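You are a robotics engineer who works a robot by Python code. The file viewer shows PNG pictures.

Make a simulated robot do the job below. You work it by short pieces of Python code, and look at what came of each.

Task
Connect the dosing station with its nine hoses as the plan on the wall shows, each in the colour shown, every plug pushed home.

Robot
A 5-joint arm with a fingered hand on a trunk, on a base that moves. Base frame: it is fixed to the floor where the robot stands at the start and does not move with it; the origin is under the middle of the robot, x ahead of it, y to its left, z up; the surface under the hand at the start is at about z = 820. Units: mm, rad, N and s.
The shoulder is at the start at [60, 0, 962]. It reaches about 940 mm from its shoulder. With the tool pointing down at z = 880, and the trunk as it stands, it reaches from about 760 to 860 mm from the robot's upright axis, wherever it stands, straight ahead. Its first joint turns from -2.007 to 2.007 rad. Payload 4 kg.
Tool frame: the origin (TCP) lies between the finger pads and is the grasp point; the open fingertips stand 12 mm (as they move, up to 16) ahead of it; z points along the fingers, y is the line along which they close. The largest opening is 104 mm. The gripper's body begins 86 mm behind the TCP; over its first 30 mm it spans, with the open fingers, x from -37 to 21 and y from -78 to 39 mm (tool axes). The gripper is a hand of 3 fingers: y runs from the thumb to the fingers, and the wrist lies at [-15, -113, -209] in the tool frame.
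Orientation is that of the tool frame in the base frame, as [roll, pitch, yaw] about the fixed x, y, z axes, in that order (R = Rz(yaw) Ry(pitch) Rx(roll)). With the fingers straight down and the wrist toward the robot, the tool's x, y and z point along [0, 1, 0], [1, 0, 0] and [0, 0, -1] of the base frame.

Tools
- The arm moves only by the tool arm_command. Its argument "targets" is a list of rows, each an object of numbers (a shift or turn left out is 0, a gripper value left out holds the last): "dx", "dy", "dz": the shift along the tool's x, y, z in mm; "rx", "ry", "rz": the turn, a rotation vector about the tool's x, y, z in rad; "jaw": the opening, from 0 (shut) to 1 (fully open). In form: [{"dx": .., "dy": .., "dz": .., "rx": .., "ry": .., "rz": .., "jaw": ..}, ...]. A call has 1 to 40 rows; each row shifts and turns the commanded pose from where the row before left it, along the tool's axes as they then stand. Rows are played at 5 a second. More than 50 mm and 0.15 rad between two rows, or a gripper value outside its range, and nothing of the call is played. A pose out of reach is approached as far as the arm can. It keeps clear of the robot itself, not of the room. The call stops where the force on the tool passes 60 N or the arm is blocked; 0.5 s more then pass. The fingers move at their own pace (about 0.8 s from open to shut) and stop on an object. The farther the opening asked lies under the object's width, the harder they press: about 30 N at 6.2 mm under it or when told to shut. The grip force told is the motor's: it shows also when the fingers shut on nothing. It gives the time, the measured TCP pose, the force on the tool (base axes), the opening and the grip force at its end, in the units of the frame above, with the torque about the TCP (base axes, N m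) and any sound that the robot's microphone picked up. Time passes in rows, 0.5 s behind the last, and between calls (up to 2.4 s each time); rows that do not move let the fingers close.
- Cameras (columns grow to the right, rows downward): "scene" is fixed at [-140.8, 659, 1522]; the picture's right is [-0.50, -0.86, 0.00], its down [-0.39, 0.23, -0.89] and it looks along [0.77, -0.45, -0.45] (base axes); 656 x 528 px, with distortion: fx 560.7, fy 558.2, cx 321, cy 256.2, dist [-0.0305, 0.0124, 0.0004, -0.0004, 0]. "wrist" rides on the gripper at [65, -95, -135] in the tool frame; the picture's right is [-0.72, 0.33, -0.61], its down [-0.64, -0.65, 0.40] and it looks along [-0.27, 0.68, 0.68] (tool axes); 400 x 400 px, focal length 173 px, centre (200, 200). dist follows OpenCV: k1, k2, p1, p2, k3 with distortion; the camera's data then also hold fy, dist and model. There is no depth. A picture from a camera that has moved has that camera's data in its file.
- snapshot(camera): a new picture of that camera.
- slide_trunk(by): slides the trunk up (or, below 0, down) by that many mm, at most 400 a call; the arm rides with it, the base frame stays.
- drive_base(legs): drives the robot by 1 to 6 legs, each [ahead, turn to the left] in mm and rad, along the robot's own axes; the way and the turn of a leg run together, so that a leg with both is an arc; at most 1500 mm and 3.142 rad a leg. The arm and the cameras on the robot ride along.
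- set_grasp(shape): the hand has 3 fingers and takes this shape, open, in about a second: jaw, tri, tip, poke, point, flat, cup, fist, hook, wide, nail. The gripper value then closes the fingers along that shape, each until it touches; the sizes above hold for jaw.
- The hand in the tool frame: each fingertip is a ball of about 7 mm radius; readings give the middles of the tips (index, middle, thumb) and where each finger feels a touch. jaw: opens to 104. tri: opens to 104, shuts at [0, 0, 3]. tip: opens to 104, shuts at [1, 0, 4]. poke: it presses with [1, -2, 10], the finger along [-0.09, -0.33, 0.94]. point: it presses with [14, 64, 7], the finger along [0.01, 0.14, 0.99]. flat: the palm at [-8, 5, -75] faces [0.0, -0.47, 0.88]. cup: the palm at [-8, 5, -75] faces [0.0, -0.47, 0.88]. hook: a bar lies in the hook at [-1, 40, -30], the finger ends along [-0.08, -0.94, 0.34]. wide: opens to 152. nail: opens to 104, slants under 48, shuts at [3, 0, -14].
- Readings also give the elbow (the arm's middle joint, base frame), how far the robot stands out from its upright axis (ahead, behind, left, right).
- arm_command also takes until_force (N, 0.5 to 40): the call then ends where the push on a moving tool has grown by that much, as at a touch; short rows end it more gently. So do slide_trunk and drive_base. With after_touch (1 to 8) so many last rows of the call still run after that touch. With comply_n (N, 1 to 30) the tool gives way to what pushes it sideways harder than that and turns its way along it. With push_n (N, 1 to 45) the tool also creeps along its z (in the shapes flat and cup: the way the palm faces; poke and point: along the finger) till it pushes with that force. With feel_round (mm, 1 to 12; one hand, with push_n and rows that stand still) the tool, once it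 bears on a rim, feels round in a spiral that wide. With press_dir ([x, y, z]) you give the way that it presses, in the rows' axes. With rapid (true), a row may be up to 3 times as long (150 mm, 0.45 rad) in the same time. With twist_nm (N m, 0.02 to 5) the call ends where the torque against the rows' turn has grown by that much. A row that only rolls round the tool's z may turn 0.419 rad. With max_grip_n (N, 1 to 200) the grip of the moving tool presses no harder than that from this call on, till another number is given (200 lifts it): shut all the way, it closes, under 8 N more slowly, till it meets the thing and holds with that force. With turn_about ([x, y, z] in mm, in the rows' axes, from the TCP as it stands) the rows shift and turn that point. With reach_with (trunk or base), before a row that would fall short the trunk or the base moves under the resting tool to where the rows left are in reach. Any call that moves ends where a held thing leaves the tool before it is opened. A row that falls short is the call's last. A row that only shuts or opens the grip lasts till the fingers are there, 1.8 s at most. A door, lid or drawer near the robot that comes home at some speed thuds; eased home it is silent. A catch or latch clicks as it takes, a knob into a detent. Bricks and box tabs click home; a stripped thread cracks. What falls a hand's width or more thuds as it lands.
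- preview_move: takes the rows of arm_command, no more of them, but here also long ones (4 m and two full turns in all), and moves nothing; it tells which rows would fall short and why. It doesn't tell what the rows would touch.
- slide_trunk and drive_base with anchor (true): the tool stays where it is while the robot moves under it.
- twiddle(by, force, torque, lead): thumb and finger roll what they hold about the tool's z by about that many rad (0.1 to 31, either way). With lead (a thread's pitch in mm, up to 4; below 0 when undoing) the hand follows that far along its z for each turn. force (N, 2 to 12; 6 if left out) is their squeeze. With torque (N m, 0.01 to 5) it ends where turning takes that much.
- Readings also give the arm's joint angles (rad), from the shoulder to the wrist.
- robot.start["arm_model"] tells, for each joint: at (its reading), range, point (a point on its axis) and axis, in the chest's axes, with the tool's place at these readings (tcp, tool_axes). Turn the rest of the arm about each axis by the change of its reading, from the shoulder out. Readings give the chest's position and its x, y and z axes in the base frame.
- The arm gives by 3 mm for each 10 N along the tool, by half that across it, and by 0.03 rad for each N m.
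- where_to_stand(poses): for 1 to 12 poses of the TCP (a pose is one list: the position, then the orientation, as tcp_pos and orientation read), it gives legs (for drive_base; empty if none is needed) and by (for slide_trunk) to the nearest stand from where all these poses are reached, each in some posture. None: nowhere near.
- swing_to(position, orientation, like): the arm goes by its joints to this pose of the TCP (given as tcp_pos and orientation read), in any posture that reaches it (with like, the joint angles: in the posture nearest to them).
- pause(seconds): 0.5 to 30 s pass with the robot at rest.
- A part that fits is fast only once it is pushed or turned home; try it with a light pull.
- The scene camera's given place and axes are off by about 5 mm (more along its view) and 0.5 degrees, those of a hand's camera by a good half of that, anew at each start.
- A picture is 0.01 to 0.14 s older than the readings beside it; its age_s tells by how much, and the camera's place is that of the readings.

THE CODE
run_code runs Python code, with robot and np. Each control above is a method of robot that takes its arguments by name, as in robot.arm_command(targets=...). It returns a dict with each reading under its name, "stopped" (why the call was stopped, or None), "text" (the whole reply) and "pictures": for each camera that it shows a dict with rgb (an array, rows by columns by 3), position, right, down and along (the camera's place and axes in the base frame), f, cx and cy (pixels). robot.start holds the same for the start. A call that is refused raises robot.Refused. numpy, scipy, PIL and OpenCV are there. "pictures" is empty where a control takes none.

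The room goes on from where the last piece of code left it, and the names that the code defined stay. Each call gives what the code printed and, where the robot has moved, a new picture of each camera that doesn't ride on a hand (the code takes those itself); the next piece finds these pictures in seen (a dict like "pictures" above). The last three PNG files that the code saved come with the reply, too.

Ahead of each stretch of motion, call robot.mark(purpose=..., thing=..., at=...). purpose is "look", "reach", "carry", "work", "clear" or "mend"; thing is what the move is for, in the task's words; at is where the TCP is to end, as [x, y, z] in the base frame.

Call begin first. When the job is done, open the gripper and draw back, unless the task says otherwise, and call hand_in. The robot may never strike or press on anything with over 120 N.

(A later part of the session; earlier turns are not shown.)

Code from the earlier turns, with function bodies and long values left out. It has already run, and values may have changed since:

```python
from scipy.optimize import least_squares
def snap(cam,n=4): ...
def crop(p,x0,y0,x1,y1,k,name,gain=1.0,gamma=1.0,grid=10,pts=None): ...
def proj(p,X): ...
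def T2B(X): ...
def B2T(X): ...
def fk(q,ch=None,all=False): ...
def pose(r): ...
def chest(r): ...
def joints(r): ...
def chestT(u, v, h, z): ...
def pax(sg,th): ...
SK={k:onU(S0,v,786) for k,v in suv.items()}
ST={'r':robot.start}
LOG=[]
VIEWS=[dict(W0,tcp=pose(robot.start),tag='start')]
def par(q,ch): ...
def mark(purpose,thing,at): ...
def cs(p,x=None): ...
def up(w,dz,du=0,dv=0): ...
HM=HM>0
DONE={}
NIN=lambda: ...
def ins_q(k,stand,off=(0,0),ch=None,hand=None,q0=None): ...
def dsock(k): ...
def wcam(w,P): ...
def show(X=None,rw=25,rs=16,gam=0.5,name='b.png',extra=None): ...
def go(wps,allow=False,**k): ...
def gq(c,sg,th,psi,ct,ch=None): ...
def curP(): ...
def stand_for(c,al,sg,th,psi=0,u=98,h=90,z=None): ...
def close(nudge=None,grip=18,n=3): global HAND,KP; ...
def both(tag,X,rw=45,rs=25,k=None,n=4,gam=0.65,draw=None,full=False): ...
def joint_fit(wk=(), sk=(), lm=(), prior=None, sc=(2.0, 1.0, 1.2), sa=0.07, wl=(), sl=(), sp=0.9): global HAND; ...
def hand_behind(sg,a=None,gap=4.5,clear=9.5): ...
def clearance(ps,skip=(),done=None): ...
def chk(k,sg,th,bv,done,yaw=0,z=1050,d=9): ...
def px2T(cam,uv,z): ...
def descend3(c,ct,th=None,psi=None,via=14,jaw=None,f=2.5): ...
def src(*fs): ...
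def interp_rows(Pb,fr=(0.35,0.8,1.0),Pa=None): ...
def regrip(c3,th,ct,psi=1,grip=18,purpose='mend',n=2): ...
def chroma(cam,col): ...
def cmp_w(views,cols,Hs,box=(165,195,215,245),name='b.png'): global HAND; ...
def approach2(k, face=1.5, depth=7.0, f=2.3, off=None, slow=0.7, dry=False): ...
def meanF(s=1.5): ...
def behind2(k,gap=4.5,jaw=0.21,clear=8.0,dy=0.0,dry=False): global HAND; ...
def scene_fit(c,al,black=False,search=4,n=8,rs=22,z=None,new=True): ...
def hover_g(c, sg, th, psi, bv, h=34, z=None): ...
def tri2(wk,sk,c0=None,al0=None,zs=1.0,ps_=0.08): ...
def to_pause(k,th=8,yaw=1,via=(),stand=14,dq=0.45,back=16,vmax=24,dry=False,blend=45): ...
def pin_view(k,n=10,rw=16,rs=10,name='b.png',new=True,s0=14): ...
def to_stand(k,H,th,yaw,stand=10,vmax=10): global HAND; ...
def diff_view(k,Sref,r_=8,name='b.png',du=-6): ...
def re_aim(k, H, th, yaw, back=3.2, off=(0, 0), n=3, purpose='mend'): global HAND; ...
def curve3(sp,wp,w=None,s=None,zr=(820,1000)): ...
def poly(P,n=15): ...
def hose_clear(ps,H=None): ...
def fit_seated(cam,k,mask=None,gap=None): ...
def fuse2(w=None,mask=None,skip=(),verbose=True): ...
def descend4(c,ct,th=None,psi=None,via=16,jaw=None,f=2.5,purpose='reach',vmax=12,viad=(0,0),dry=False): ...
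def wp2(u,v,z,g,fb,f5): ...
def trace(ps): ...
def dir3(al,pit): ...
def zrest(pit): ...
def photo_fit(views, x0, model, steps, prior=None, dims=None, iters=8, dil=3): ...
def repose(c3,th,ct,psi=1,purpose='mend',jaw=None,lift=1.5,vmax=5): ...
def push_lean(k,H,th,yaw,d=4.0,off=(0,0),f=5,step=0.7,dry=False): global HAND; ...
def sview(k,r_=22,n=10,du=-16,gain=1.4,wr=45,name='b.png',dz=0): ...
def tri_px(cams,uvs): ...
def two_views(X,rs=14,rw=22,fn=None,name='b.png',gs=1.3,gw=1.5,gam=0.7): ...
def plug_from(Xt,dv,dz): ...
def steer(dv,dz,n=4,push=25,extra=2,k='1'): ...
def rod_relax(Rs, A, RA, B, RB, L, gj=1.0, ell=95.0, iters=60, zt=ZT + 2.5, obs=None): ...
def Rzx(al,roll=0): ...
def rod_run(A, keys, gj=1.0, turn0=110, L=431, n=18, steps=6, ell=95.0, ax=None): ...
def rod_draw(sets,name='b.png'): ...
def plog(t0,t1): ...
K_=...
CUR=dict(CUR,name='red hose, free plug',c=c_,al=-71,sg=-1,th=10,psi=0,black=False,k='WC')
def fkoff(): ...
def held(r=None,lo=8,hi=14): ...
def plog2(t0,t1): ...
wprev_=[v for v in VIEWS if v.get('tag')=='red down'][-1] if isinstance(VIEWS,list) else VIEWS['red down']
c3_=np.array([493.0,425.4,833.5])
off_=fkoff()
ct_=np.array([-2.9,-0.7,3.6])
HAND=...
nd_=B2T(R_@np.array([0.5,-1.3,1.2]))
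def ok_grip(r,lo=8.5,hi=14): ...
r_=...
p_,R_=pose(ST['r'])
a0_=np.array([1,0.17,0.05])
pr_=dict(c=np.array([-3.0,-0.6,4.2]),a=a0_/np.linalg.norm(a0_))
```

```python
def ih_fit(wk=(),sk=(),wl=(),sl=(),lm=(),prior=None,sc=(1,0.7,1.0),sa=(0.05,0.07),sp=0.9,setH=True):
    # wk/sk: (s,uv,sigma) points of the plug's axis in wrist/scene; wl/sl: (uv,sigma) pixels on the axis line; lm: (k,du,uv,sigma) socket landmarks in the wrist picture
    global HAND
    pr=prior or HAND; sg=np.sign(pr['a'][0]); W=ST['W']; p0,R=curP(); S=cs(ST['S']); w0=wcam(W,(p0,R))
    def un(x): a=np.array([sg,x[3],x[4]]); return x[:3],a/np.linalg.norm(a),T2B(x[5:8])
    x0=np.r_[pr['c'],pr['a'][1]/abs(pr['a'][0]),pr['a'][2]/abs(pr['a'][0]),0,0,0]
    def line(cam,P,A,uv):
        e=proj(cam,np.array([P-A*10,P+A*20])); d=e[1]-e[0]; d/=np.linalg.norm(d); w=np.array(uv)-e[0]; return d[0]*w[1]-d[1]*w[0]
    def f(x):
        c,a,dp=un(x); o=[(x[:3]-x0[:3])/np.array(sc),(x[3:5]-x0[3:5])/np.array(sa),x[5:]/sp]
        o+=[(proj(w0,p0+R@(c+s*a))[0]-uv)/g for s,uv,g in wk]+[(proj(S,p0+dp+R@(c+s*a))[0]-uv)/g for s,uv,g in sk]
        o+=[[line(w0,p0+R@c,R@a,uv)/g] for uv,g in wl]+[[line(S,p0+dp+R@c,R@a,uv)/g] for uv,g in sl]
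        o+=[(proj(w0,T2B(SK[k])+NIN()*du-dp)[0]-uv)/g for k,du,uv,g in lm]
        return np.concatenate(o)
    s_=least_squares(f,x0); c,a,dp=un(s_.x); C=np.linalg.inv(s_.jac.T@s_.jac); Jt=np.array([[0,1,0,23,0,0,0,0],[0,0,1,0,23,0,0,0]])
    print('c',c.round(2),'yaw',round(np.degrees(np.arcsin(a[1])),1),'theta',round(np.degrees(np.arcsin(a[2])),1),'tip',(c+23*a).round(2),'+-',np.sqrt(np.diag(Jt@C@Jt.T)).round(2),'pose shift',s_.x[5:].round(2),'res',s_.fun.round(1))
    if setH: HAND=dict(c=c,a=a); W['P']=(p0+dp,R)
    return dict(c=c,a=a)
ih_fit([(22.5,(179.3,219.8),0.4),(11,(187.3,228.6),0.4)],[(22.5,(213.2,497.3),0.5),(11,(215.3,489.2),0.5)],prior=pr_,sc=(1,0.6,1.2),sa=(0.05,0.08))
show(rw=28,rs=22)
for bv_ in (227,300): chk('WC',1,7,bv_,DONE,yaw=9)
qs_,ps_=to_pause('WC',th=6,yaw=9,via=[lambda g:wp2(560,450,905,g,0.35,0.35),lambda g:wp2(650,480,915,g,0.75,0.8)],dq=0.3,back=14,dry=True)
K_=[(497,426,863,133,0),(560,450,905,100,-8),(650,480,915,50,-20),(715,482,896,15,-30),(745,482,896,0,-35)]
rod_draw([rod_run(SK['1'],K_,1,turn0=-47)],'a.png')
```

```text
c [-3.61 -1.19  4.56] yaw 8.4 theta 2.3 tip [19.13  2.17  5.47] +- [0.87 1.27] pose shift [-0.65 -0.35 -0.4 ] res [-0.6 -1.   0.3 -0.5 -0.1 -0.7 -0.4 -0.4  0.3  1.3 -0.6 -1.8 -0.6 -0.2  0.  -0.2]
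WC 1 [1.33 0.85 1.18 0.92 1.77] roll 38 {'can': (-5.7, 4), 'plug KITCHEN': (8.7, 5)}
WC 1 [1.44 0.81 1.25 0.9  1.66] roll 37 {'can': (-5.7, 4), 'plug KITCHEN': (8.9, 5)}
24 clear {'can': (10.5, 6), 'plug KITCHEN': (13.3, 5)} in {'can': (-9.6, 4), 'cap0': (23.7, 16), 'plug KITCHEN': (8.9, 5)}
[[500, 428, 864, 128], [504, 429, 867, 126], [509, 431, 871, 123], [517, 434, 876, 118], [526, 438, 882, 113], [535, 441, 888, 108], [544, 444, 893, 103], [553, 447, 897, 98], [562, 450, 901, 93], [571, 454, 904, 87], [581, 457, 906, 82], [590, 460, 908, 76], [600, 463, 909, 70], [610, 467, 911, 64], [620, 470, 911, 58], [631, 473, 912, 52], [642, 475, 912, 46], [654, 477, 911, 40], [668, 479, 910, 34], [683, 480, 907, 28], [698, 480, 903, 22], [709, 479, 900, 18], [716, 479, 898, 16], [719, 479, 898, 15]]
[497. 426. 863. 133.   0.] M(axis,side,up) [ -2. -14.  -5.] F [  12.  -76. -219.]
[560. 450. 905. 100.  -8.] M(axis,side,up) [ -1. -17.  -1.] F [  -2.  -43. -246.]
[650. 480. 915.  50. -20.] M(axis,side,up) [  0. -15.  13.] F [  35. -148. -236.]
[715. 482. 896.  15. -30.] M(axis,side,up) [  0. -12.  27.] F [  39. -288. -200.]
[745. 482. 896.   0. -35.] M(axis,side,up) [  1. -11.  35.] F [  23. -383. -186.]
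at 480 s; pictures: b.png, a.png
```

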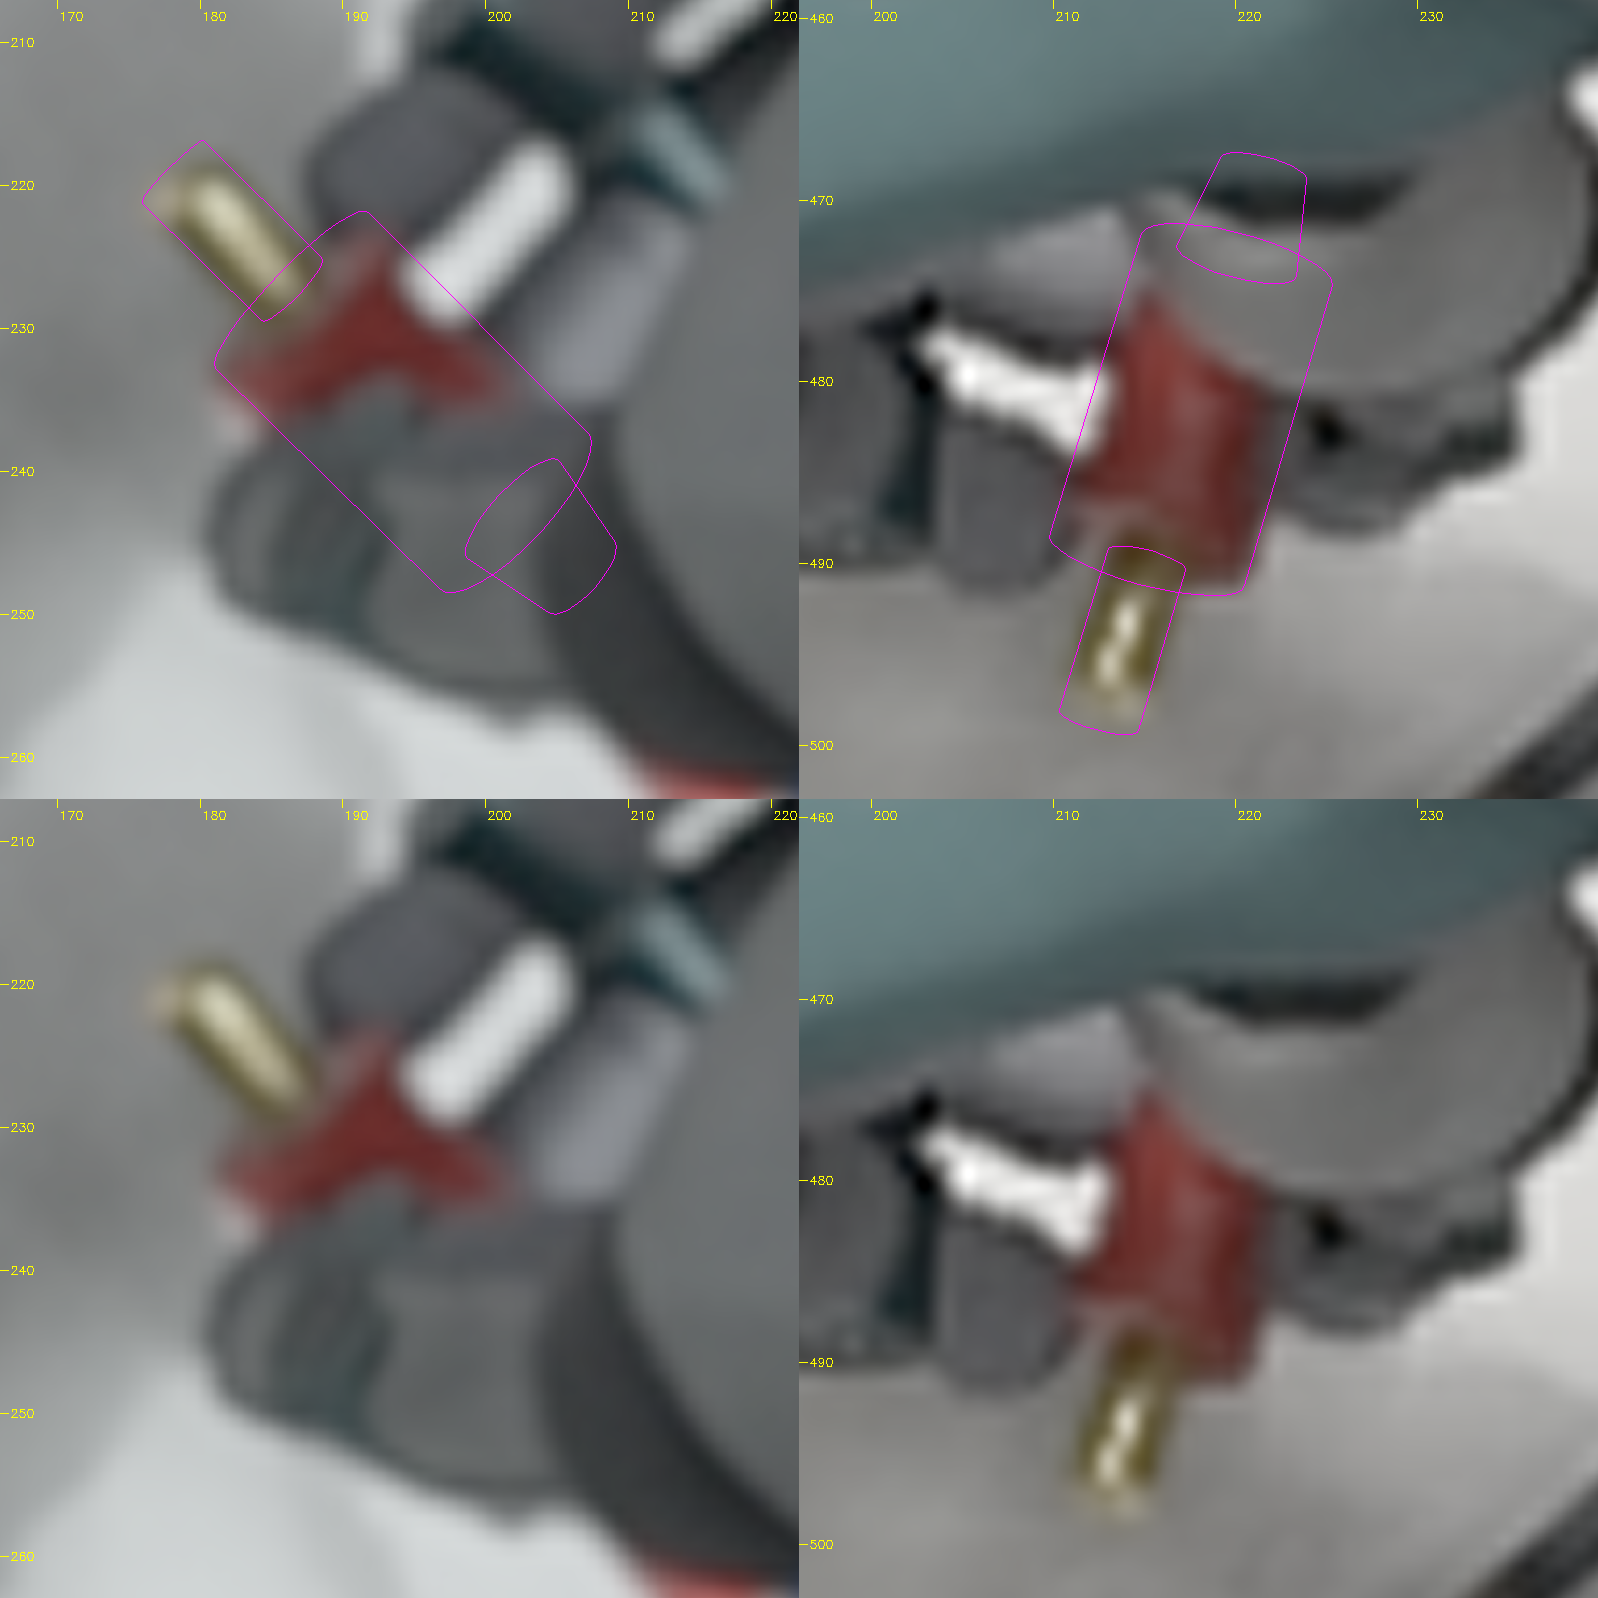

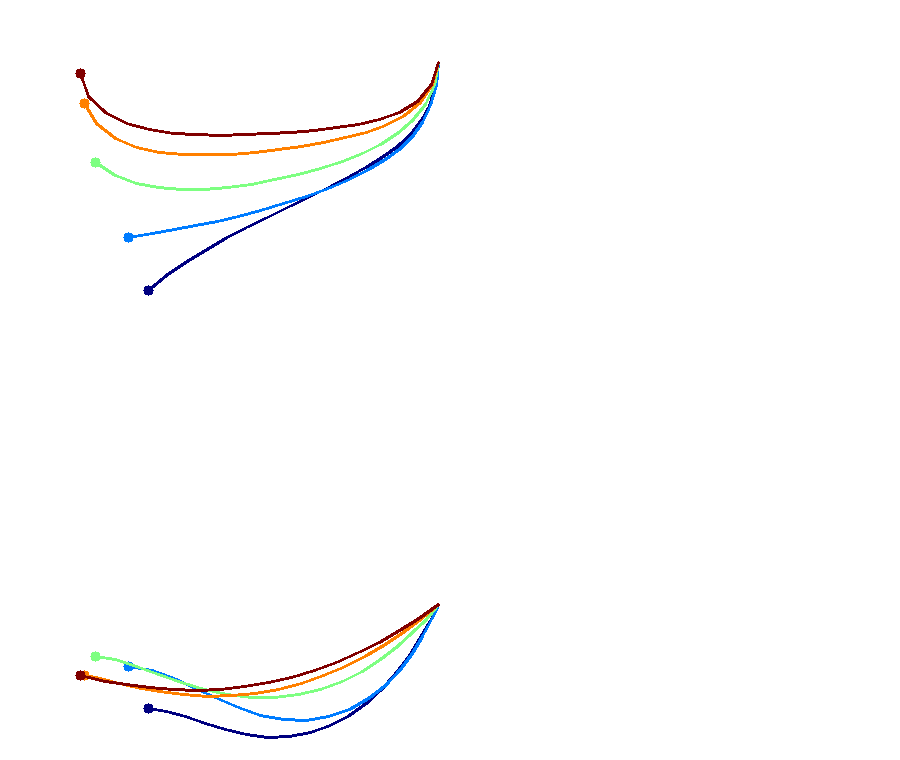

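```python
for th_,y_ in ((8,0),(10,0),(10,3),(12,3)): chk('WC',1,th_,227,DONE,yaw=y_)
r_=to_pause('WC',th=8,yaw=1,via=[lambda g:wp2(560,445,905,g,0.35,0.35),lambda g:wp2(650,475,915,g,0.75,0.8)],dq=0.25,back=10,vmax=26)
p_,R_=curP(); show(p_+R_@(HAND['c']+12*HAND['a']),rw=30,rs=22,gam=0.55,extra=dsock('WC'))
```

```text
WC 1 [1.32 0.89 1.08 1.05 1.91] roll 39 {'can': (0.9, 4), 'cap0': (21.2, 16), 'plug KITCHEN': (8.7, 4)}
WC 1 [1.32 0.87 1.13 1.   1.93] roll 39 {'can': (1.6, 0), 'cap0': (22.7, 16), 'plug KITCHEN': (8.5, 4)}
WC 1 [1.32 0.85 1.17 0.95 1.89] roll 39 {'can': (0.2, 4), 'cap0': (24.8, 16), 'plug KITCHEN': (8.7, 4)}
WC 1 [1.32 0.83 1.22 0.89 1.91] roll 40 {'can': (1.0, 0), 'plug KITCHEN': (8.5, 4)}
25 clear {'can': (15.4, 6), 'plug KITCHEN': (15.2, 5)} in {'can': (-3.2, 4), 'cap0': (21.8, 16), 'plug KITCHEN': (11.9, 4)}
25 rows max 16.0 0.117 every row is in reach
t 485.3 stop stopped in row 24: the held thing left the tool; the commanded pose is now the measured one tcpT [707.47 479.41 902.5 ] F_T [-0.14  0.43  0.1 ] Tq [-0.01  0.01  0.  ] w 0.1 gf 6.4 tips [[6.0, 6.7, 3.8], [-10.4, 3.8, 3.6], [-0.1, -7.6, 2.4]] q [1.32 0.75 1.33 0.9  1.55] base [ 99.39 226.97] 90.3 cz 1049.9 {"joints allow a turn about the tool's z of": [0.175, -0.175], 'stopped in row 24': 'the held thing left the tool; the commanded pose is now the measured one'}
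  err [-15.92  -2.51   3.55] [ -7.7 -38.8 111.5]
Traceback (most recent call last):
  File "code328", line 2, in <module>
    r_=to_pause('WC',th=8,yaw=1,via=[lambda g:wp2(560,445,905,g,0.35,0.35),lambda g:wp2(650,475,915,g,0.75,0.8)],dq=0.25,back=10,vmax=26)
  File "code240", line 5, in to_pause
    mark('carry',CUR['name']+' to '+k,g[:3]); r=go(wp,vmax=vmax,blend=blend,ease=4); pin_view(k); return r
                                                ~~^^^^^^^^^^^^^^^^^^^^^^^^^^^^^^^^^
  File "code52", line 6, in go
    if isinstance(r,dict) and r['stopped'] and not allow and 'as much as was asked' not in r['stopped']: raise Halt(r['stopped'])
                                                                                                         ^^^^^^^^^^^^^^^^^^^^^^^^
Halt: stopped in row 24: the held thing left the tool; the commanded pose is now the measured one
at 485 s; pictures: scene
```

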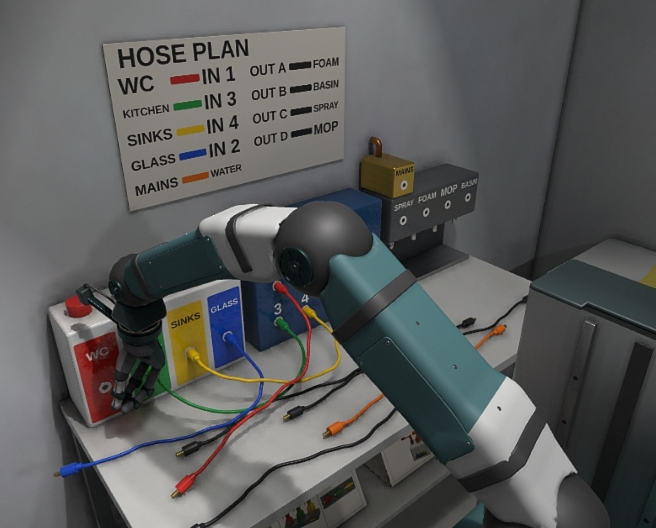

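```python
r_=robot.snapshot(camera='wrist'); print({k:v for k,v in r_.items() if k not in('pictures','text')}); print(r_['text'][:600])
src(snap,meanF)
```

```text
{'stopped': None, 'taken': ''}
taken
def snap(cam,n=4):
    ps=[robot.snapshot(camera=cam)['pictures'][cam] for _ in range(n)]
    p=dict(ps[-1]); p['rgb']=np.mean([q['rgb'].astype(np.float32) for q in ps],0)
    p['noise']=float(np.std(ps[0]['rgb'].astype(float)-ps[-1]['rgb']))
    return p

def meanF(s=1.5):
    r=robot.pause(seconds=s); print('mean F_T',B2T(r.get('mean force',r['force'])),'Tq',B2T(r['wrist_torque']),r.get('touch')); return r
at 486 s; pictures: none, as the robot has not moved
```

```python
A_=[];B_=[]
for r_ in LOG:
    p_,R_=pose(r_); t_=B2T(p_); T_=r_.get('touch'); F_=B2T(r_['force']); M_=B2T(r_['wrist_torque'])*1000
    if t_[0]>742 or t_[2]<850: continue
    if T_ and sum(t is not None for t in T_)>=2 and 4<r_['width']<14 and t_[2]>880 and t_[0]<737:
        sg_=1 if r_['joint angles'][4]>0 else -1; a_=B2T(R_[:,0])*sg_; a_[2]=0; a_/=np.linalg.norm(a_); sd_=np.cross([0,0,1],a_)
        A_.append([r_['t'],t_[2],F_[2],M_@a_,M_@sd_,M_[2]])
    elif not T_: B_.append([F_[2],*M_])
A_=np.array(A_);B_=np.array(B_); print(A_.round(1)); print(len(A_),A_.mean(0).round(2),(A_.std(0)/np.sqrt(len(A_))).round(2)); print(len(B_),B_.mean(0).round(2),B_.std(0).round(2))
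both('red2',T2B([545,460,832]),n=8,rw=25,rs=25,full=True); fuse2()
s_=cs(ST['S']); print(px2T(s_,[184,485],832))
```

```text
[[ 26.1 893.4  -0.5 -18.1  13.1 -50. ]
 [ 29.8 896.4   0.4 -31.6   0.4  40. ]
 [ 32.5 896.5  -0.9  -9.5   3.3  10. ]
 [ 59.  923.1   0.2   6.6 -30.9  10. ]
 [ 63.1 884.9  -0.9  11.3 -25.9  20. ]
 [ 65.8 884.6  -1.    0.1  31.6 -40. ]
 [107.5 900.4  -0.9 -19.9  -2.1  10. ]
 [130.7 894.7  -0.4 -21.7   5.5  40. ]
 [160.7 899.7   0.8   0.    0.   40. ]
 [175.9 900.4   0.4 -10.4  29.8  30. ]
 [223.3 883.3  -1.   67.6 -18.  -20. ]
 [257.2 898.7  -0.3   9.8  40.  -10. ]
 [265.4 897.   -0.1   9.9  20.1   0. ]
 [268.5 894.1  -0.2   1.7  -9.9 -20. ]
 [289.2 908.3  -0.5  18.9  12.   70. ]
 [292.2 896.9  -0.1   1.8  19.9  30. ]
 [330.4 882.4  -0.4   5.8 -12.9 -30. ]
 [361.9 967.8  -0.3  -9.  -17.9  60. ]
 [363.9 968.1   0.5 -10.4  -9.6 -50. ]
 [385.8 918.4   1.1 -20.    1.   20. ]
 [389.9 965.   -1.  -10.8   9.1  10. ]
 [424.5 905.8  -0.7 -30.8  -7.   50. ]
 [428.4 966.1  -0.2   8.6  18.  -10. ]
 [465.8 989.4  -0.8  22.3   1.4 -20. ]
 [468.9 989.8   0.8 -19.6 -46.    0. ]]
25 [242.66 916.21  -0.24  -1.9    1.     7.6 ] [29.1   6.87  0.12  4.05  3.97  6.48]
50 [-0.18 -1.83 -3.97 -1.2 ] [ 0.51 20.09 21.52 20.26]
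fuse [] shift [0. 0. 0.] res/sg [] vs reading [-0.3   0.58  0.33] []
[[551.33 453.78 832.  ]]
at 486 s; pictures: b.png, a.png
```

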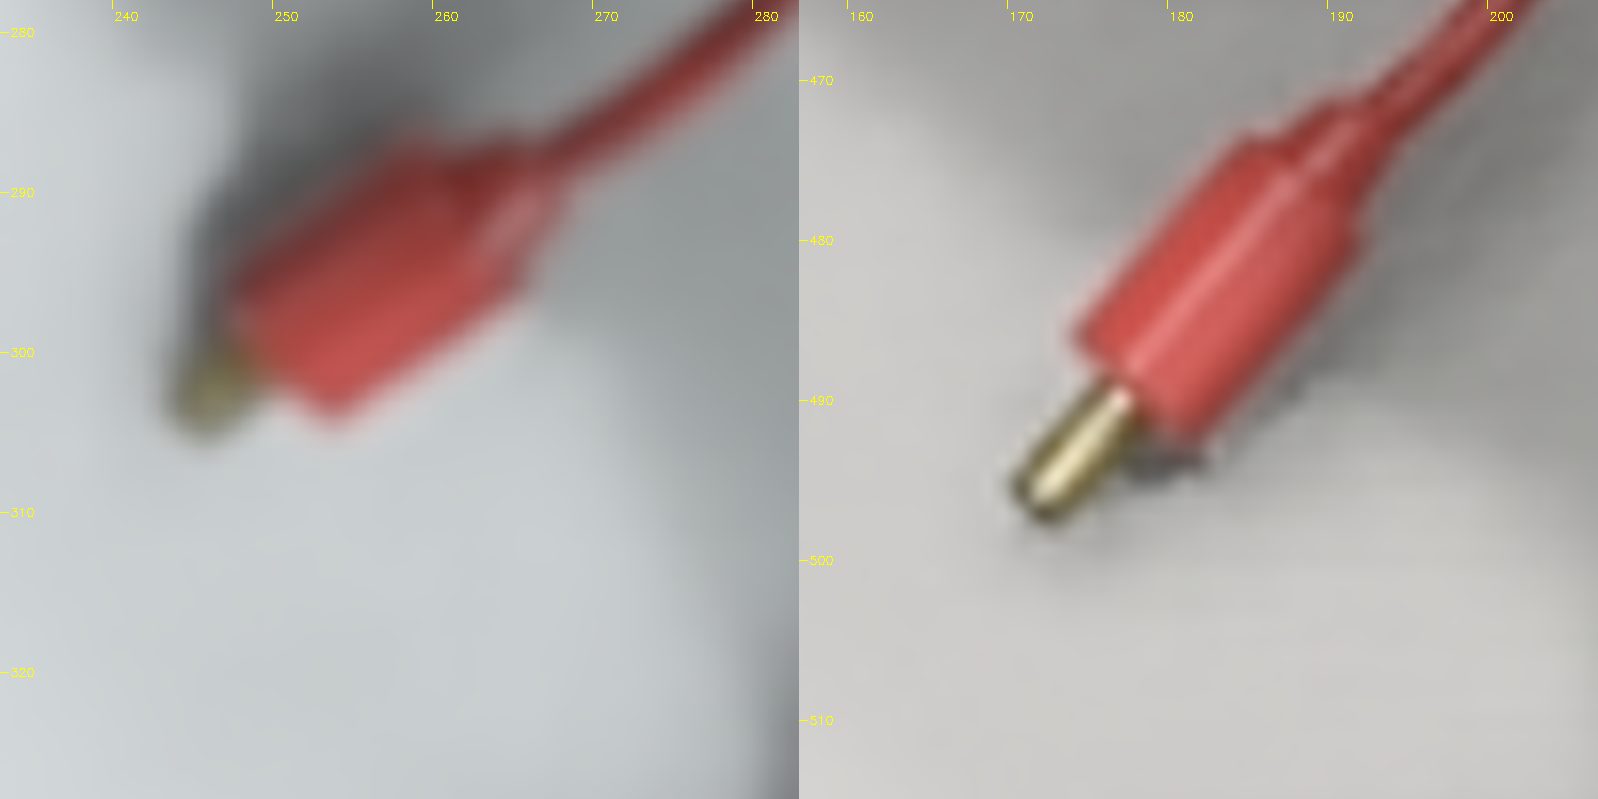

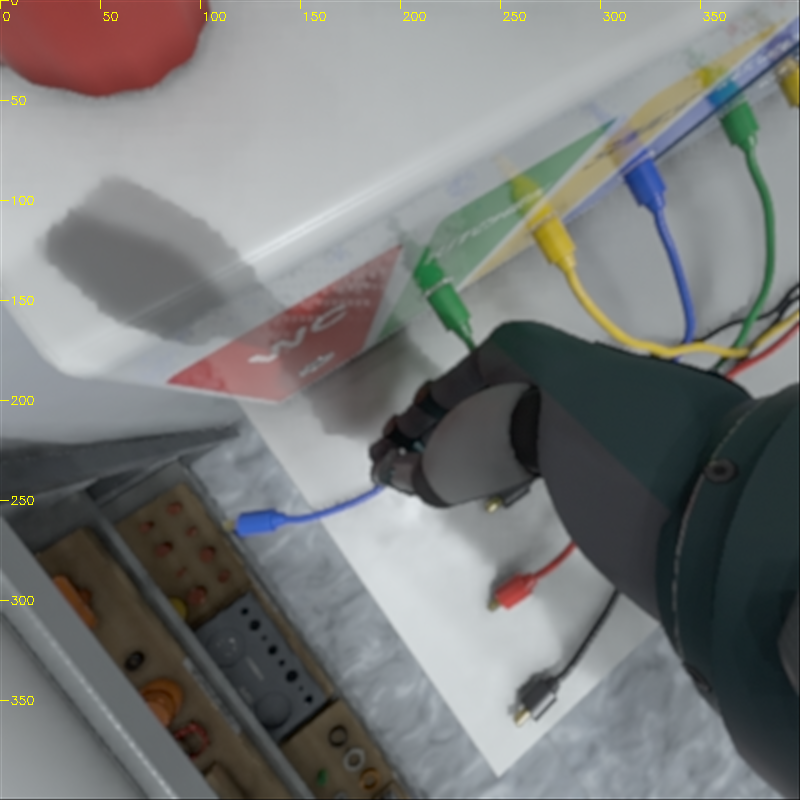

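```python
def plog3(t0,t1):
    for r_ in LOG:
        if t0<=r_['t']<=t1 and r_['width']<16:
            p_,R_=pose(r_); T=r_.get('touch') or [None]*3; n_=[None if t is None else (np.array(t)-np.array(f)).round(1).tolist() for t,f in zip(T,r_['fingertips'])]
            print(r_['t'],B2T(p_).round().astype(int),'w',r_['width'],'gf',r_['gripper_force'],str(r_['fingertips']).replace(' ',''),str(n_).replace(' ',''),'xz',round(R_[2,0],2))
plog3(246,298); print(); plog3(350,433)
```

```text
251.7 [715  45 832] w 14.4 gf 18.3 [[6.1,12.8,2.8],[-10.7,14.1,2.6],[-0.3,-12.5,2.4]] [[-0.4,-4.7,0.4],[-0.4,-5.5,0.1],[-0.1,4.4,0.3]] xz 0.11
257.2 [727 320 899] w 13.6 gf 17.9 [[5.2,13.2,3.7],[-10.7,14.1,2.6],[-0.3,-12.5,2.4]] [[-0.2,-5.0,-1.1],[0.2,-5.2,-0.2],[-0.3,4.6,1.1]] xz 0.1
261.5 [749 320 897] w 13.7 gf 18.6 [[5.3,12.2,3.1],[-11.1,13.1,3.2],[-0.3,-13.3,2.4]] [[0.7,-4.5,0.0],[0.3,-4.0,-2.6],[-0.4,5.6,-0.4]] xz 0.11
263.1 [749 321 896] w 13.8 gf 18.4 [[5.3,12.2,3.1],[-11.1,13.1,3.2],[-0.3,-13.3,2.4]] [[-0.3,-4.0,-0.1],[0.2,-3.3,-2.2],[-0.9,5.5,-0.2]] xz 0.11
264.2 [750 320 898] w 13.4 gf 17.4 [[6.2,13.5,3.5],[-11.1,13.1,3.2],[-0.1,-12.8,1.8]] [[-0.5,-5.8,-0.1],[-0.4,-4.3,-3.2],[0.1,5.2,0.1]] xz 0.11
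265.4 [731 320 897] w 13.0 gf 18.6 [[6.2,13.5,3.5],[-10.7,12.3,3.1],[1.7,-12.9,1.8]] [[0.2,-3.6,0.5],[0.6,-4.4,-2.2],[0.3,4.9,0.6]] xz 0.11
268.5 [735 322 894] w 10.8 gf 24.1 [[8.5,11.4,3.9],[-11.8,13.6,3.3],[-1.2,-11.6,2.4]] [[-1.6,-3.4,-0.2],[0.8,-4.3,-3.6],[0.8,4.7,-0.7]] xz 0.24
270.2 [744 317 900] w 10.3 gf 16.6 [[6.6,13.3,3.5],[-10.9,11.3,2.8],[0.8,-11.8,3.3]] [[-0.6,-3.9,0.4],[1.9,-3.4,-2.5],[0.5,4.5,0.4]] xz 0.18
274.3 [746 318 896] w 10.2 gf 16.9 [[6.6,13.3,3.5],[-10.9,11.3,2.8],[0.9,-11.8,3.5]] [[-0.4,-4.5,0.2],[2.9,-3.6,-3.0],[-0.2,5.3,-0.3]] xz 0.18
279.7 [553 348 847] w 10.0 gf 16.6 [[5.5,13.1,3.5],[-10.5,10.0,3.4],[0.2,-13.9,2.8]] [[0.0,-4.3,1.1],[2.1,-3.9,-3.2],[0.6,5.8,0.4]] xz 0.05
284.9 [546 364 832] w 11.2 gf 22.0 [[5.1,12.4,3.8],[-11.1,11.4,4.4],[-0.9,-12.7,2.9]] [[0.7,-3.5,-1.2],[0.8,-5.6,-1.0],[-0.2,3.4,0.5]] xz 0.05
289.2 [710 320 908] w 10.9 gf 22.1 [[5.1,12.4,3.8],[-9.6,10.4,3.5],[0.2,-13.3,2.1]] [[1.2,-3.7,-1.0],[-0.8,-2.7,-0.5],[-0.7,5.3,0.6]] xz 0.14
292.2 [731 324 897] w 11.2 gf 22.0 [[5.1,12.4,3.8],[-10.2,12.5,3.8],[0.2,-13.3,2.1]] [[-0.4,-3.3,-1.7],[-0.9,-5.3,-0.8],[-1.2,4.1,1.0]] xz 0.1
295.4 [750 323 897] w 11.8 gf 21.6 [[5.1,12.4,3.8],[-10.7,10.6,3.2],[0.8,-13.8,3.6]] [[-0.2,-4.3,-1.7],[0.1,-3.8,0.4],[-1.5,5.2,-1.2]] xz 0.1
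296.5 [753 323 897] w 11.8 gf 22.0 [[5.1,12.4,3.8],[-11.2,12.3,3.0],[-1.1,-13.1,2.2]] [[0.1,-5.1,-1.0],[0.4,-5.3,-0.4],[-0.6,5.3,0.9]] xz 0.1
297.4 [754 321 896] w 11.7 gf 21.6 [[4.6,11.8,2.7],[-11.2,12.3,3.0],[-1.4,-12.7,1.3]] [[0.7,-3.1,0.0],[0.6,-4.6,0.2],[-0.9,3.7,1.9]] xz 0.1

356.4 [667  -1 833] w 10.9 gf 19.7 [[5.5,12.4,4.0],[-10.9,13.1,3.4],[0.2,-12.8,2.6]] [[1.4,-5.0,1.0],[-0.3,-5.1,0.7],[0.1,4.5,0.9]] xz 0.05
357.9 [668  -4 862] w 10.5 gf 20.1 [[5.5,12.4,4.0],[-10.9,13.1,3.4],[0.2,-12.8,2.6]] [[0.2,-4.5,0.8],[-1.4,-3.7,1.7],[-0.3,5.1,1.9]] xz 0.05
361.9 [714 121 968] w 10.9 gf 19.9 [[5.5,12.4,4.0],[-11.7,12.5,3.1],[0.2,-12.8,2.6]] [[0.5,-4.5,1.2],[0.1,-3.6,1.2],[0.0,4.9,0.9]] xz 0.1
363.9 [734 120 968] w 10.4 gf 19.8 [[3.7,12.5,4.2],[-10.9,11.5,3.0],[0.2,-12.8,2.6]] [[0.3,-4.8,1.1],[0.3,-3.8,0.0],[0.1,5.0,1.2]] xz 0.09
367.5 [747 120 967] w 9.6 gf 20.2 [[7.0,10.8,4.2],[-10.8,12.7,2.8],[-1.3,-12.4,3.8]] [[0.1,-3.8,-0.7],[-1.0,-5.4,3.0],[0.8,3.2,-0.1]] xz 0.09
369.6 [742 120 968] w 8.5 gf 20.2 [[8.1,10.9,4.8],[-10.4,12.0,2.7],[1.1,-12.2,2.8]] [[-0.6,-3.8,0.7],[0.0,-3.9,5.3],[0.7,3.9,2.7]] xz 0.03
383.1 [688 220 833] w 14.6 gf 23.0 [[6.2,14.0,2.6],[-11.0,10.4,3.0],[-0.8,-13.7,2.3]] [[0.1,-3.9,0.1],[2.3,-4.1,-0.6],[0.2,5.7,-0.2]] xz -0.01
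385.8 [680 189 918] w 12.0 gf 16.4 [[6.2,14.0,2.6],[-9.4,10.4,4.8],[-0.2,-11.8,2.0]] [[-0.5,-4.7,1.0],[1.6,-3.7,-4.0],[0.3,3.5,-0.6]] xz -0.02
389.9 [724 123 965] w 13.6 gf 12.1 [[5.4,12.7,3.0],[-10.7,8.8,2.7],[-0.8,-12.7,1.9]] [[0.8,-3.1,-0.5],[1.4,-3.6,-3.0],[1.5,4.5,-1.6]] xz 0.32
396.7 [684 200 838] w 9.8 gf 6.8 [[5.4,12.7,3.0],[-11.3,8.2,2.8],[0.6,-13.2,2.7]] [[-0.2,-4.7,1.0],[3.7,-3.4,-3.9],[1.0,6.5,-1.1]] xz 0.0
400.6 [684 203 835] w 0.0 gf 8.9 [[6.4,5.6,3.5],[-11.7,1.9,3.1],[-0.3,-8.1,1.7]] [[0.7,1.5,-13.9],None,[1.9,1.2,-11.3]] xz 0.01
405.1 [538 280 832] w 0.0 gf 5.6 [[6.2,3.6,3.5],[-10.9,1.4,3.4],[0.5,-7.5,2.0]] [[-1.4,2.8,-19.2],None,[0.8,-0.4,-18.7]] xz 0.05
410.8 [534 287 836] w 11.2 gf 6.5 [[4.6,14.1,4.2],[-11.7,13.1,3.8],[-0.1,-12.6,3.7]] [[0.9,-5.1,0.5],[0.5,-4.6,1.9],[-0.3,4.7,2.3]] xz -0.17
413.2 [534 287 835] w 11.1 gf 3.4 [[6.6,13.1,4.3],[-11.0,13.6,3.9],[0.0,-14.6,3.9]] [[-1.3,-5.1,0.4],[-0.7,-5.1,1.1],[-0.4,5.5,1.2]] xz 0.05
418.1 [535 287 834] w 13.4 gf 3.4 [[6.6,13.1,4.3],[-11.0,13.6,3.9],[0.0,-14.6,3.9]] [[0.0,-5.0,1.3],[-1.7,-6.1,0.9],[-0.1,5.5,0.2]] xz 0.05
420.1 [535 287 834] w 13.7 gf 3.5 [[6.6,13.1,4.3],[-11.0,13.6,3.9],[0.0,-14.6,3.9]] [[-0.9,-5.0,0.6],[0.2,-5.7,-0.1],[-0.4,5.6,-0.7]] xz 0.05
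421.2 [534 287 833] w 13.4 gf 1.9 [[5.8,12.7,3.2],[-11.8,13.3,4.3],[-0.5,-14.3,3.6]] [[0.0,-5.8,1.0],[1.1,-5.2,0.1],[0.9,5.5,0.4]] xz 0.05
422.0 [534 287 833] w 13.4 gf 12.1 [[4.6,12.1,3.1],[-11.8,13.3,4.3],[0.1,-13.8,2.6]] [[0.2,-4.5,0.9],[0.9,-5.2,-0.7],[0.1,4.5,1.2]] xz 0.05
424.5 [555 267 906] w 12.8 gf 12.1 [[4.6,12.1,3.1],[-11.8,13.3,4.3],[0.1,-13.8,2.6]] [[0.6,-4.3,0.7],[1.1,-5.6,1.0],[-0.3,4.6,1.6]] xz 0.05
428.4 [717 118 966] w 9.6 gf 12.3 [[6.0,13.0,4.4],[-11.8,13.3,4.3],[-0.2,-12.9,2.2]] [[0.3,-4.7,1.0],[1.1,-5.6,0.5],[-0.2,5.0,1.7]] xz 0.08
430.1 [738 122 969] w 9.3 gf 11.8 [[6.0,13.0,4.4],[-11.8,13.3,4.3],[-0.2,-12.9,2.2]] [[0.3,-4.8,0.3],[0.5,-5.5,0.6],[0.6,4.8,1.4]] xz 0.08
432.8 [751 118 967] w 9.5 gf 11.9 [[6.2,12.1,3.9],[-11.8,13.3,4.3],[-0.7,-14.1,3.3]] [[0.2,-5.4,0.7],[0.4,-5.0,0.9],[-0.7,6.1,0.3]] xz 0.08
at 486 s; pictures: none, as the robot has not moved
```

```python
CUR.update(c=np.array([551,454,832.]),al=110,sg=1)
c3_,al_,pit_=tri2([(23,(245.2,303.2),0.7),(11,(251.2,300.3),0.7),(-11,(262,291),0.6),(-18.5,(266.5,288.5),0.7)],[(23,(171.5,496.5),0.5),(11,(177.7,489.5),0.4),(-11,(188.2,477.3),0.4),(-18.5,(192.5,473),0.6)],zs=20,ps_=2)
wred2_=ST['W']
ct_=np.array([5.5,-0.7,3.6])
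for bv_ in (227,300,380):
  for psi_ in (-6,0,6):
    ch_=chestT(99,bv_,90.3,1049.6); q_,e_,a_=gq(c3_,1,2+pit_,psi_,ct_,ch_); print(bv_,psi_,round(a_,1),round(e_,2),q_.round(2))
for th_ in (0,2,4,6):
    H_=dict(c=ct_,a=pax(1,th_)); q_=ins_q('WC',-14,hand=H_,q0=joints(ST['r'])); print(th_,q_.round(2),clearance([fk(q_,chest(ST['r']))]))
```

```text
plug [555.22 453.64 831.75] [100.68 -20.01] [ 0.3  0.5  0.2 -1.5  0.9  0.4 -0.1 -0.1  0.8 -1.  -0.1 -0.2 -0.3  0.7 -1.6  1.   0.2 -0.2]
227 -6 135.8 0.0 [ 1.22  0.44  2.19 -0.1  -0.56]
227 0 132.4 0.0 [ 1.23  0.43  2.26 -0.25 -0.5 ]
227 6 129.8 0.0 [ 1.23  0.43  2.32 -0.42 -0.44]
300 -6 127.4 0.0 [ 1.37  0.4   2.26 -0.13 -0.56]
300 0 123.9 0.0 [ 1.37  0.39  2.33 -0.29 -0.5 ]
300 6 121.3 0.0 [ 1.38  0.4   2.39 -0.45 -0.44]
380 -6 117.5 0.0 [ 1.54  0.38  2.29 -0.14 -0.56]
380 0 114.0 0.0 [ 1.55  0.38  2.36 -0.3  -0.5 ]
380 6 111.4 0.0 [ 1.55  0.39  2.42 -0.47 -0.44]
0 [1.33 1.02 0.84 1.29 1.82] {'can': (-7.2, 6), 'cap0': (14.5, 16), 'plug KITCHEN': (10.1, 4)}
2 [1.33 0.98 0.9  1.23 1.85] {'can': (-4.6, 6), 'cap0': (16.1, 16), 'plug KITCHEN': (10.0, 4)}
4 [1.33 0.95 0.96 1.17 1.87] {'can': (-1.9, 6), 'cap0': (17.5, 16), 'plug KITCHEN': (9.8, 4)}
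6 [1.33 0.92 1.02 1.11 1.89] {'can': (0.7, 11), 'cap0': (18.7, 16), 'plug KITCHEN': (9.7, 4)}
at 486 s; pictures: b.png
```

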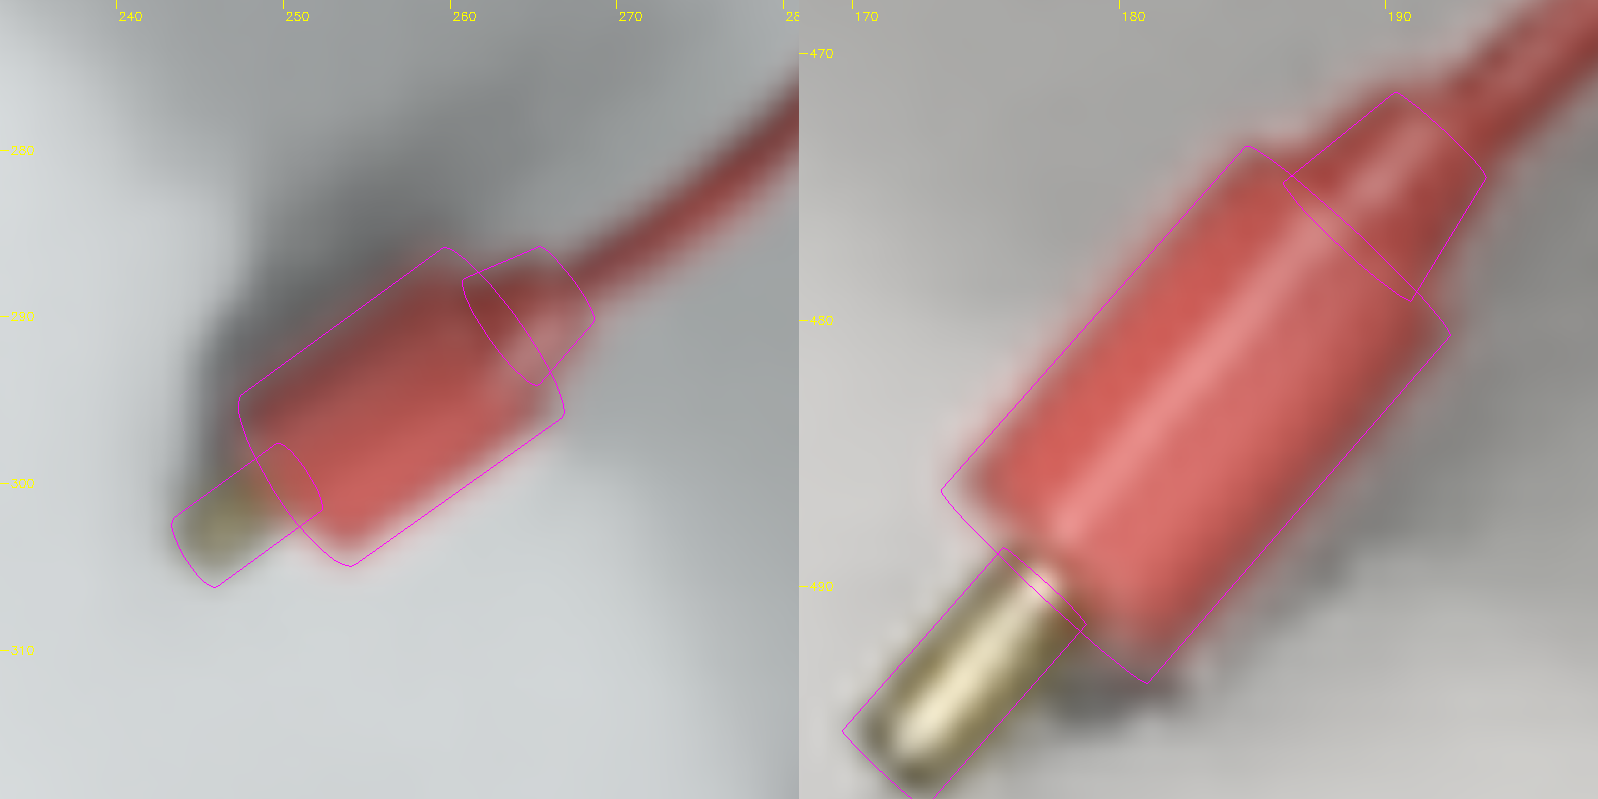

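```python
w1_=wcam(wprev_,wprev_['P']); w2_=wcam(wred2_,wred2_['P'])
crop(w1_,0,0,400,200,3,'a.png',gamma=0.6,grid=20); crop(w2_,0,180,260,400,4,'b.png',gamma=0.6,grid=20)
for z in (0,300,600,800): print(z,px2T(w1_,[[228,97],[150,128],[160,90],[0,20],[0,70],[255,70],[60,0]],z).round().astype(int).tolist())
print([ (round(r_['t']),B2T([*r_['robot x, y, heading'][:2],0]).round()[:2].tolist()) for r_ in LOG[::12]])
v_,(q_,e_,a_)=stand_for([555,454],101,1,-15,0,u=99); print(v_,q_)
```

```text
0 [[1782, 1495, 0], [989, 918, 0], [1047, 1213, 0], [292, 1157, 0], [303, 944, 0], [2241, 2027, 0], [479, 1403, 0]]
300 [[1440, 1205, 300], [857, 782, 300], [900, 999, 300], [345, 958, 300], [353, 801, 300], [1777, 1597, 300], [483, 1138, 300]]
600 [[1098, 916, 600], [725, 646, 600], [753, 784, 600], [399, 758, 600], [404, 658, 600], [1313, 1166, 600], [486, 873, 600]]
800 [[869, 723, 800], [638, 555, 800], [655, 641, 800], [434, 625, 800], [437, 562, 800], [1003, 879, 800], [489, 697, 800]]
[(2, [1.0, 4.0]), (44, [95.0, 182.0]), (70, [57.0, 13.0]), (96, [95.0, 185.0]), (127, [101.0, 407.0]), (161, [101.0, 407.0]), (192, [101.0, 407.0]), (218, [101.0, -72.0]), (242, [101.0, -72.0]), (274, [101.0, -72.0]), (304, [101.0, -72.0]), (333, [102.0, -227.0]), (364, [99.0, -64.0]), (405, [104.0, 189.0]), (433, [104.0, 189.0]), (461, [103.0, -342.0])]
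461.0889324709462 [ 1.71  0.4   2.34 -0.28 -0.42]
at 486 s; pictures: a.png, b.png
```

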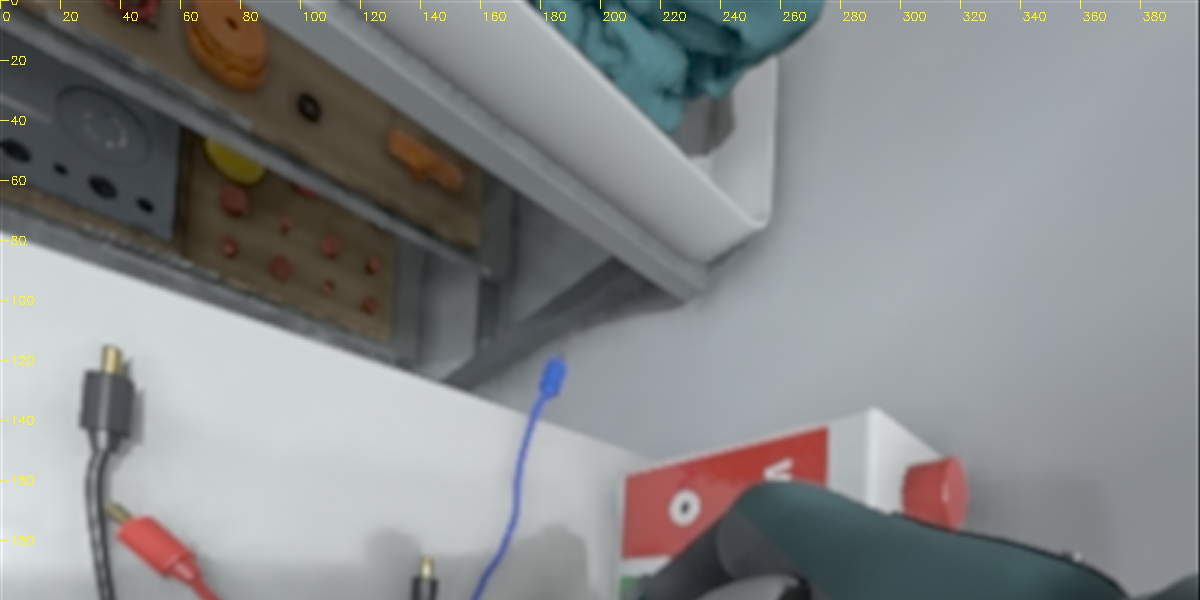

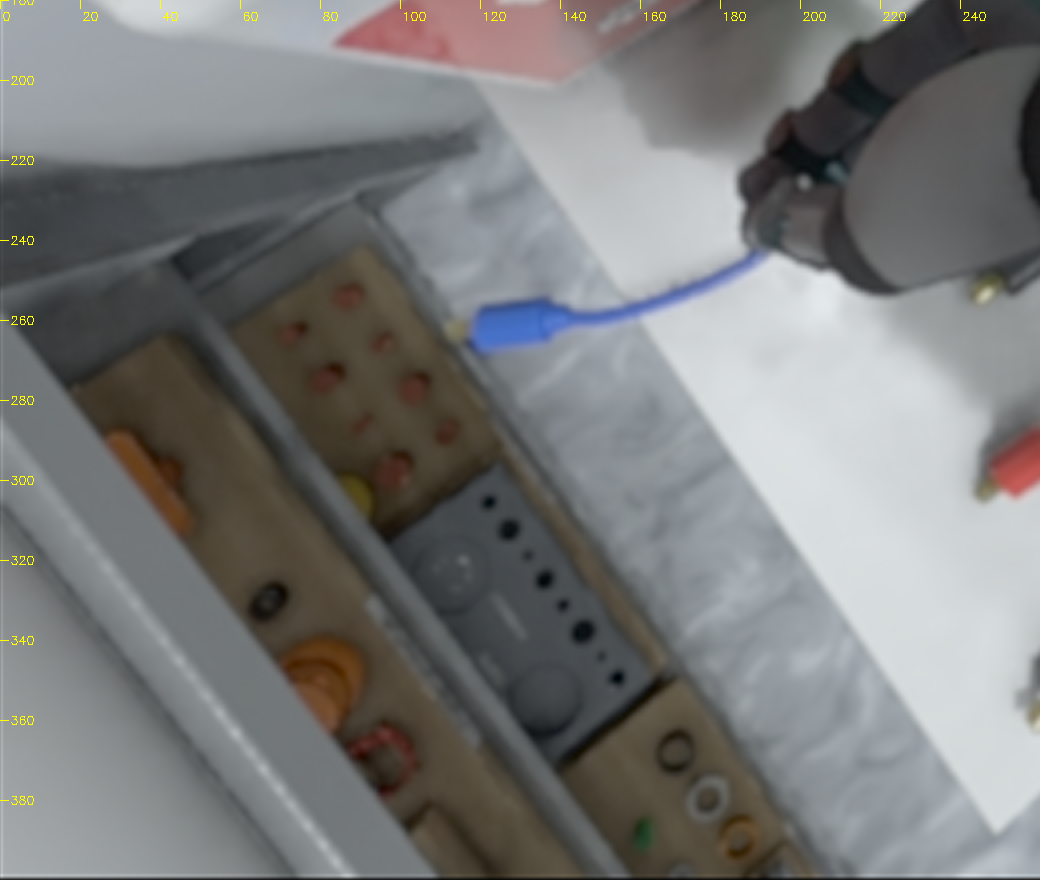

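```python
for a_,b_ in (((103,36),(67,330)),((141,53),(37,300)),((128,112),(90,241)),((60,82),(125,295)),((163,92),(42,245)),((137,120),(90,230))):
    print(tri_px((w1_,w2_),(a_,b_)))
def on_v(cam,uv,v):
    X0=px2T(cam,np.array(uv,float),800.)[0]; o=B2T(np.array(cam['position'])); return (o+(X0-o)*(v-o[1])/(X0-o)[1]).round()
for v_ in (700,730,760): print(v_,[on_v(w1_,p,v_).tolist() for p in ((228,99),(100,15),(0,20))],[on_v(w2_,p,v_).tolist() for p in ((3,260),(107,398),(205,398))])
w0_=robot.start['pictures']['wrist']; print([k for k in VIEWS] if isinstance(VIEWS,dict) else len(VIEWS))
```

```text
(array([599.93, 961.03, 466.94]), [array([103. ,  36.1]), array([ 66.9, 330.1])])
(array([728.92, 976.11, 470.76]), [array([140.9,  54.1]), array([ 35.7, 301.1])])
(array([825.55, 947.92,  40.99]), [array([128. , 112.4]), array([ 89.7, 241.3])])
(array([500.17, 910.55, 158.03]), [array([60., 82.]), array([125., 295.])])
(array([878.87, 936.86, 376.11]), [array([162.9,  93.1]), array([ 40.7, 246. ])])
(array([871.6 , 903.55,  71.95]), [array([137. , 120.5]), array([ 89.5, 230.5])])
700 [[849.0, 700.0, 818.0], [538.0, 700.0, 814.0], [414.0, 700.0, 687.0]] [[804.0, 700.0, 818.0], [575.0, 700.0, 822.0], [252.0, 700.0, 599.0]]
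730 [[885.0, 730.0, 787.0], [542.0, 730.0, 782.0], [406.0, 730.0, 642.0]] [[813.0, 730.0, 780.0], [551.0, 730.0, 785.0], [183.0, 730.0, 531.0]]
760 [[921.0, 760.0, 755.0], [547.0, 760.0, 750.0], [398.0, 760.0, 597.0]] [[822.0, 760.0, 743.0], [527.0, 760.0, 748.0], [114.0, 760.0, 462.0]]
168
at 486 s; pictures: none, as the robot has not moved
```

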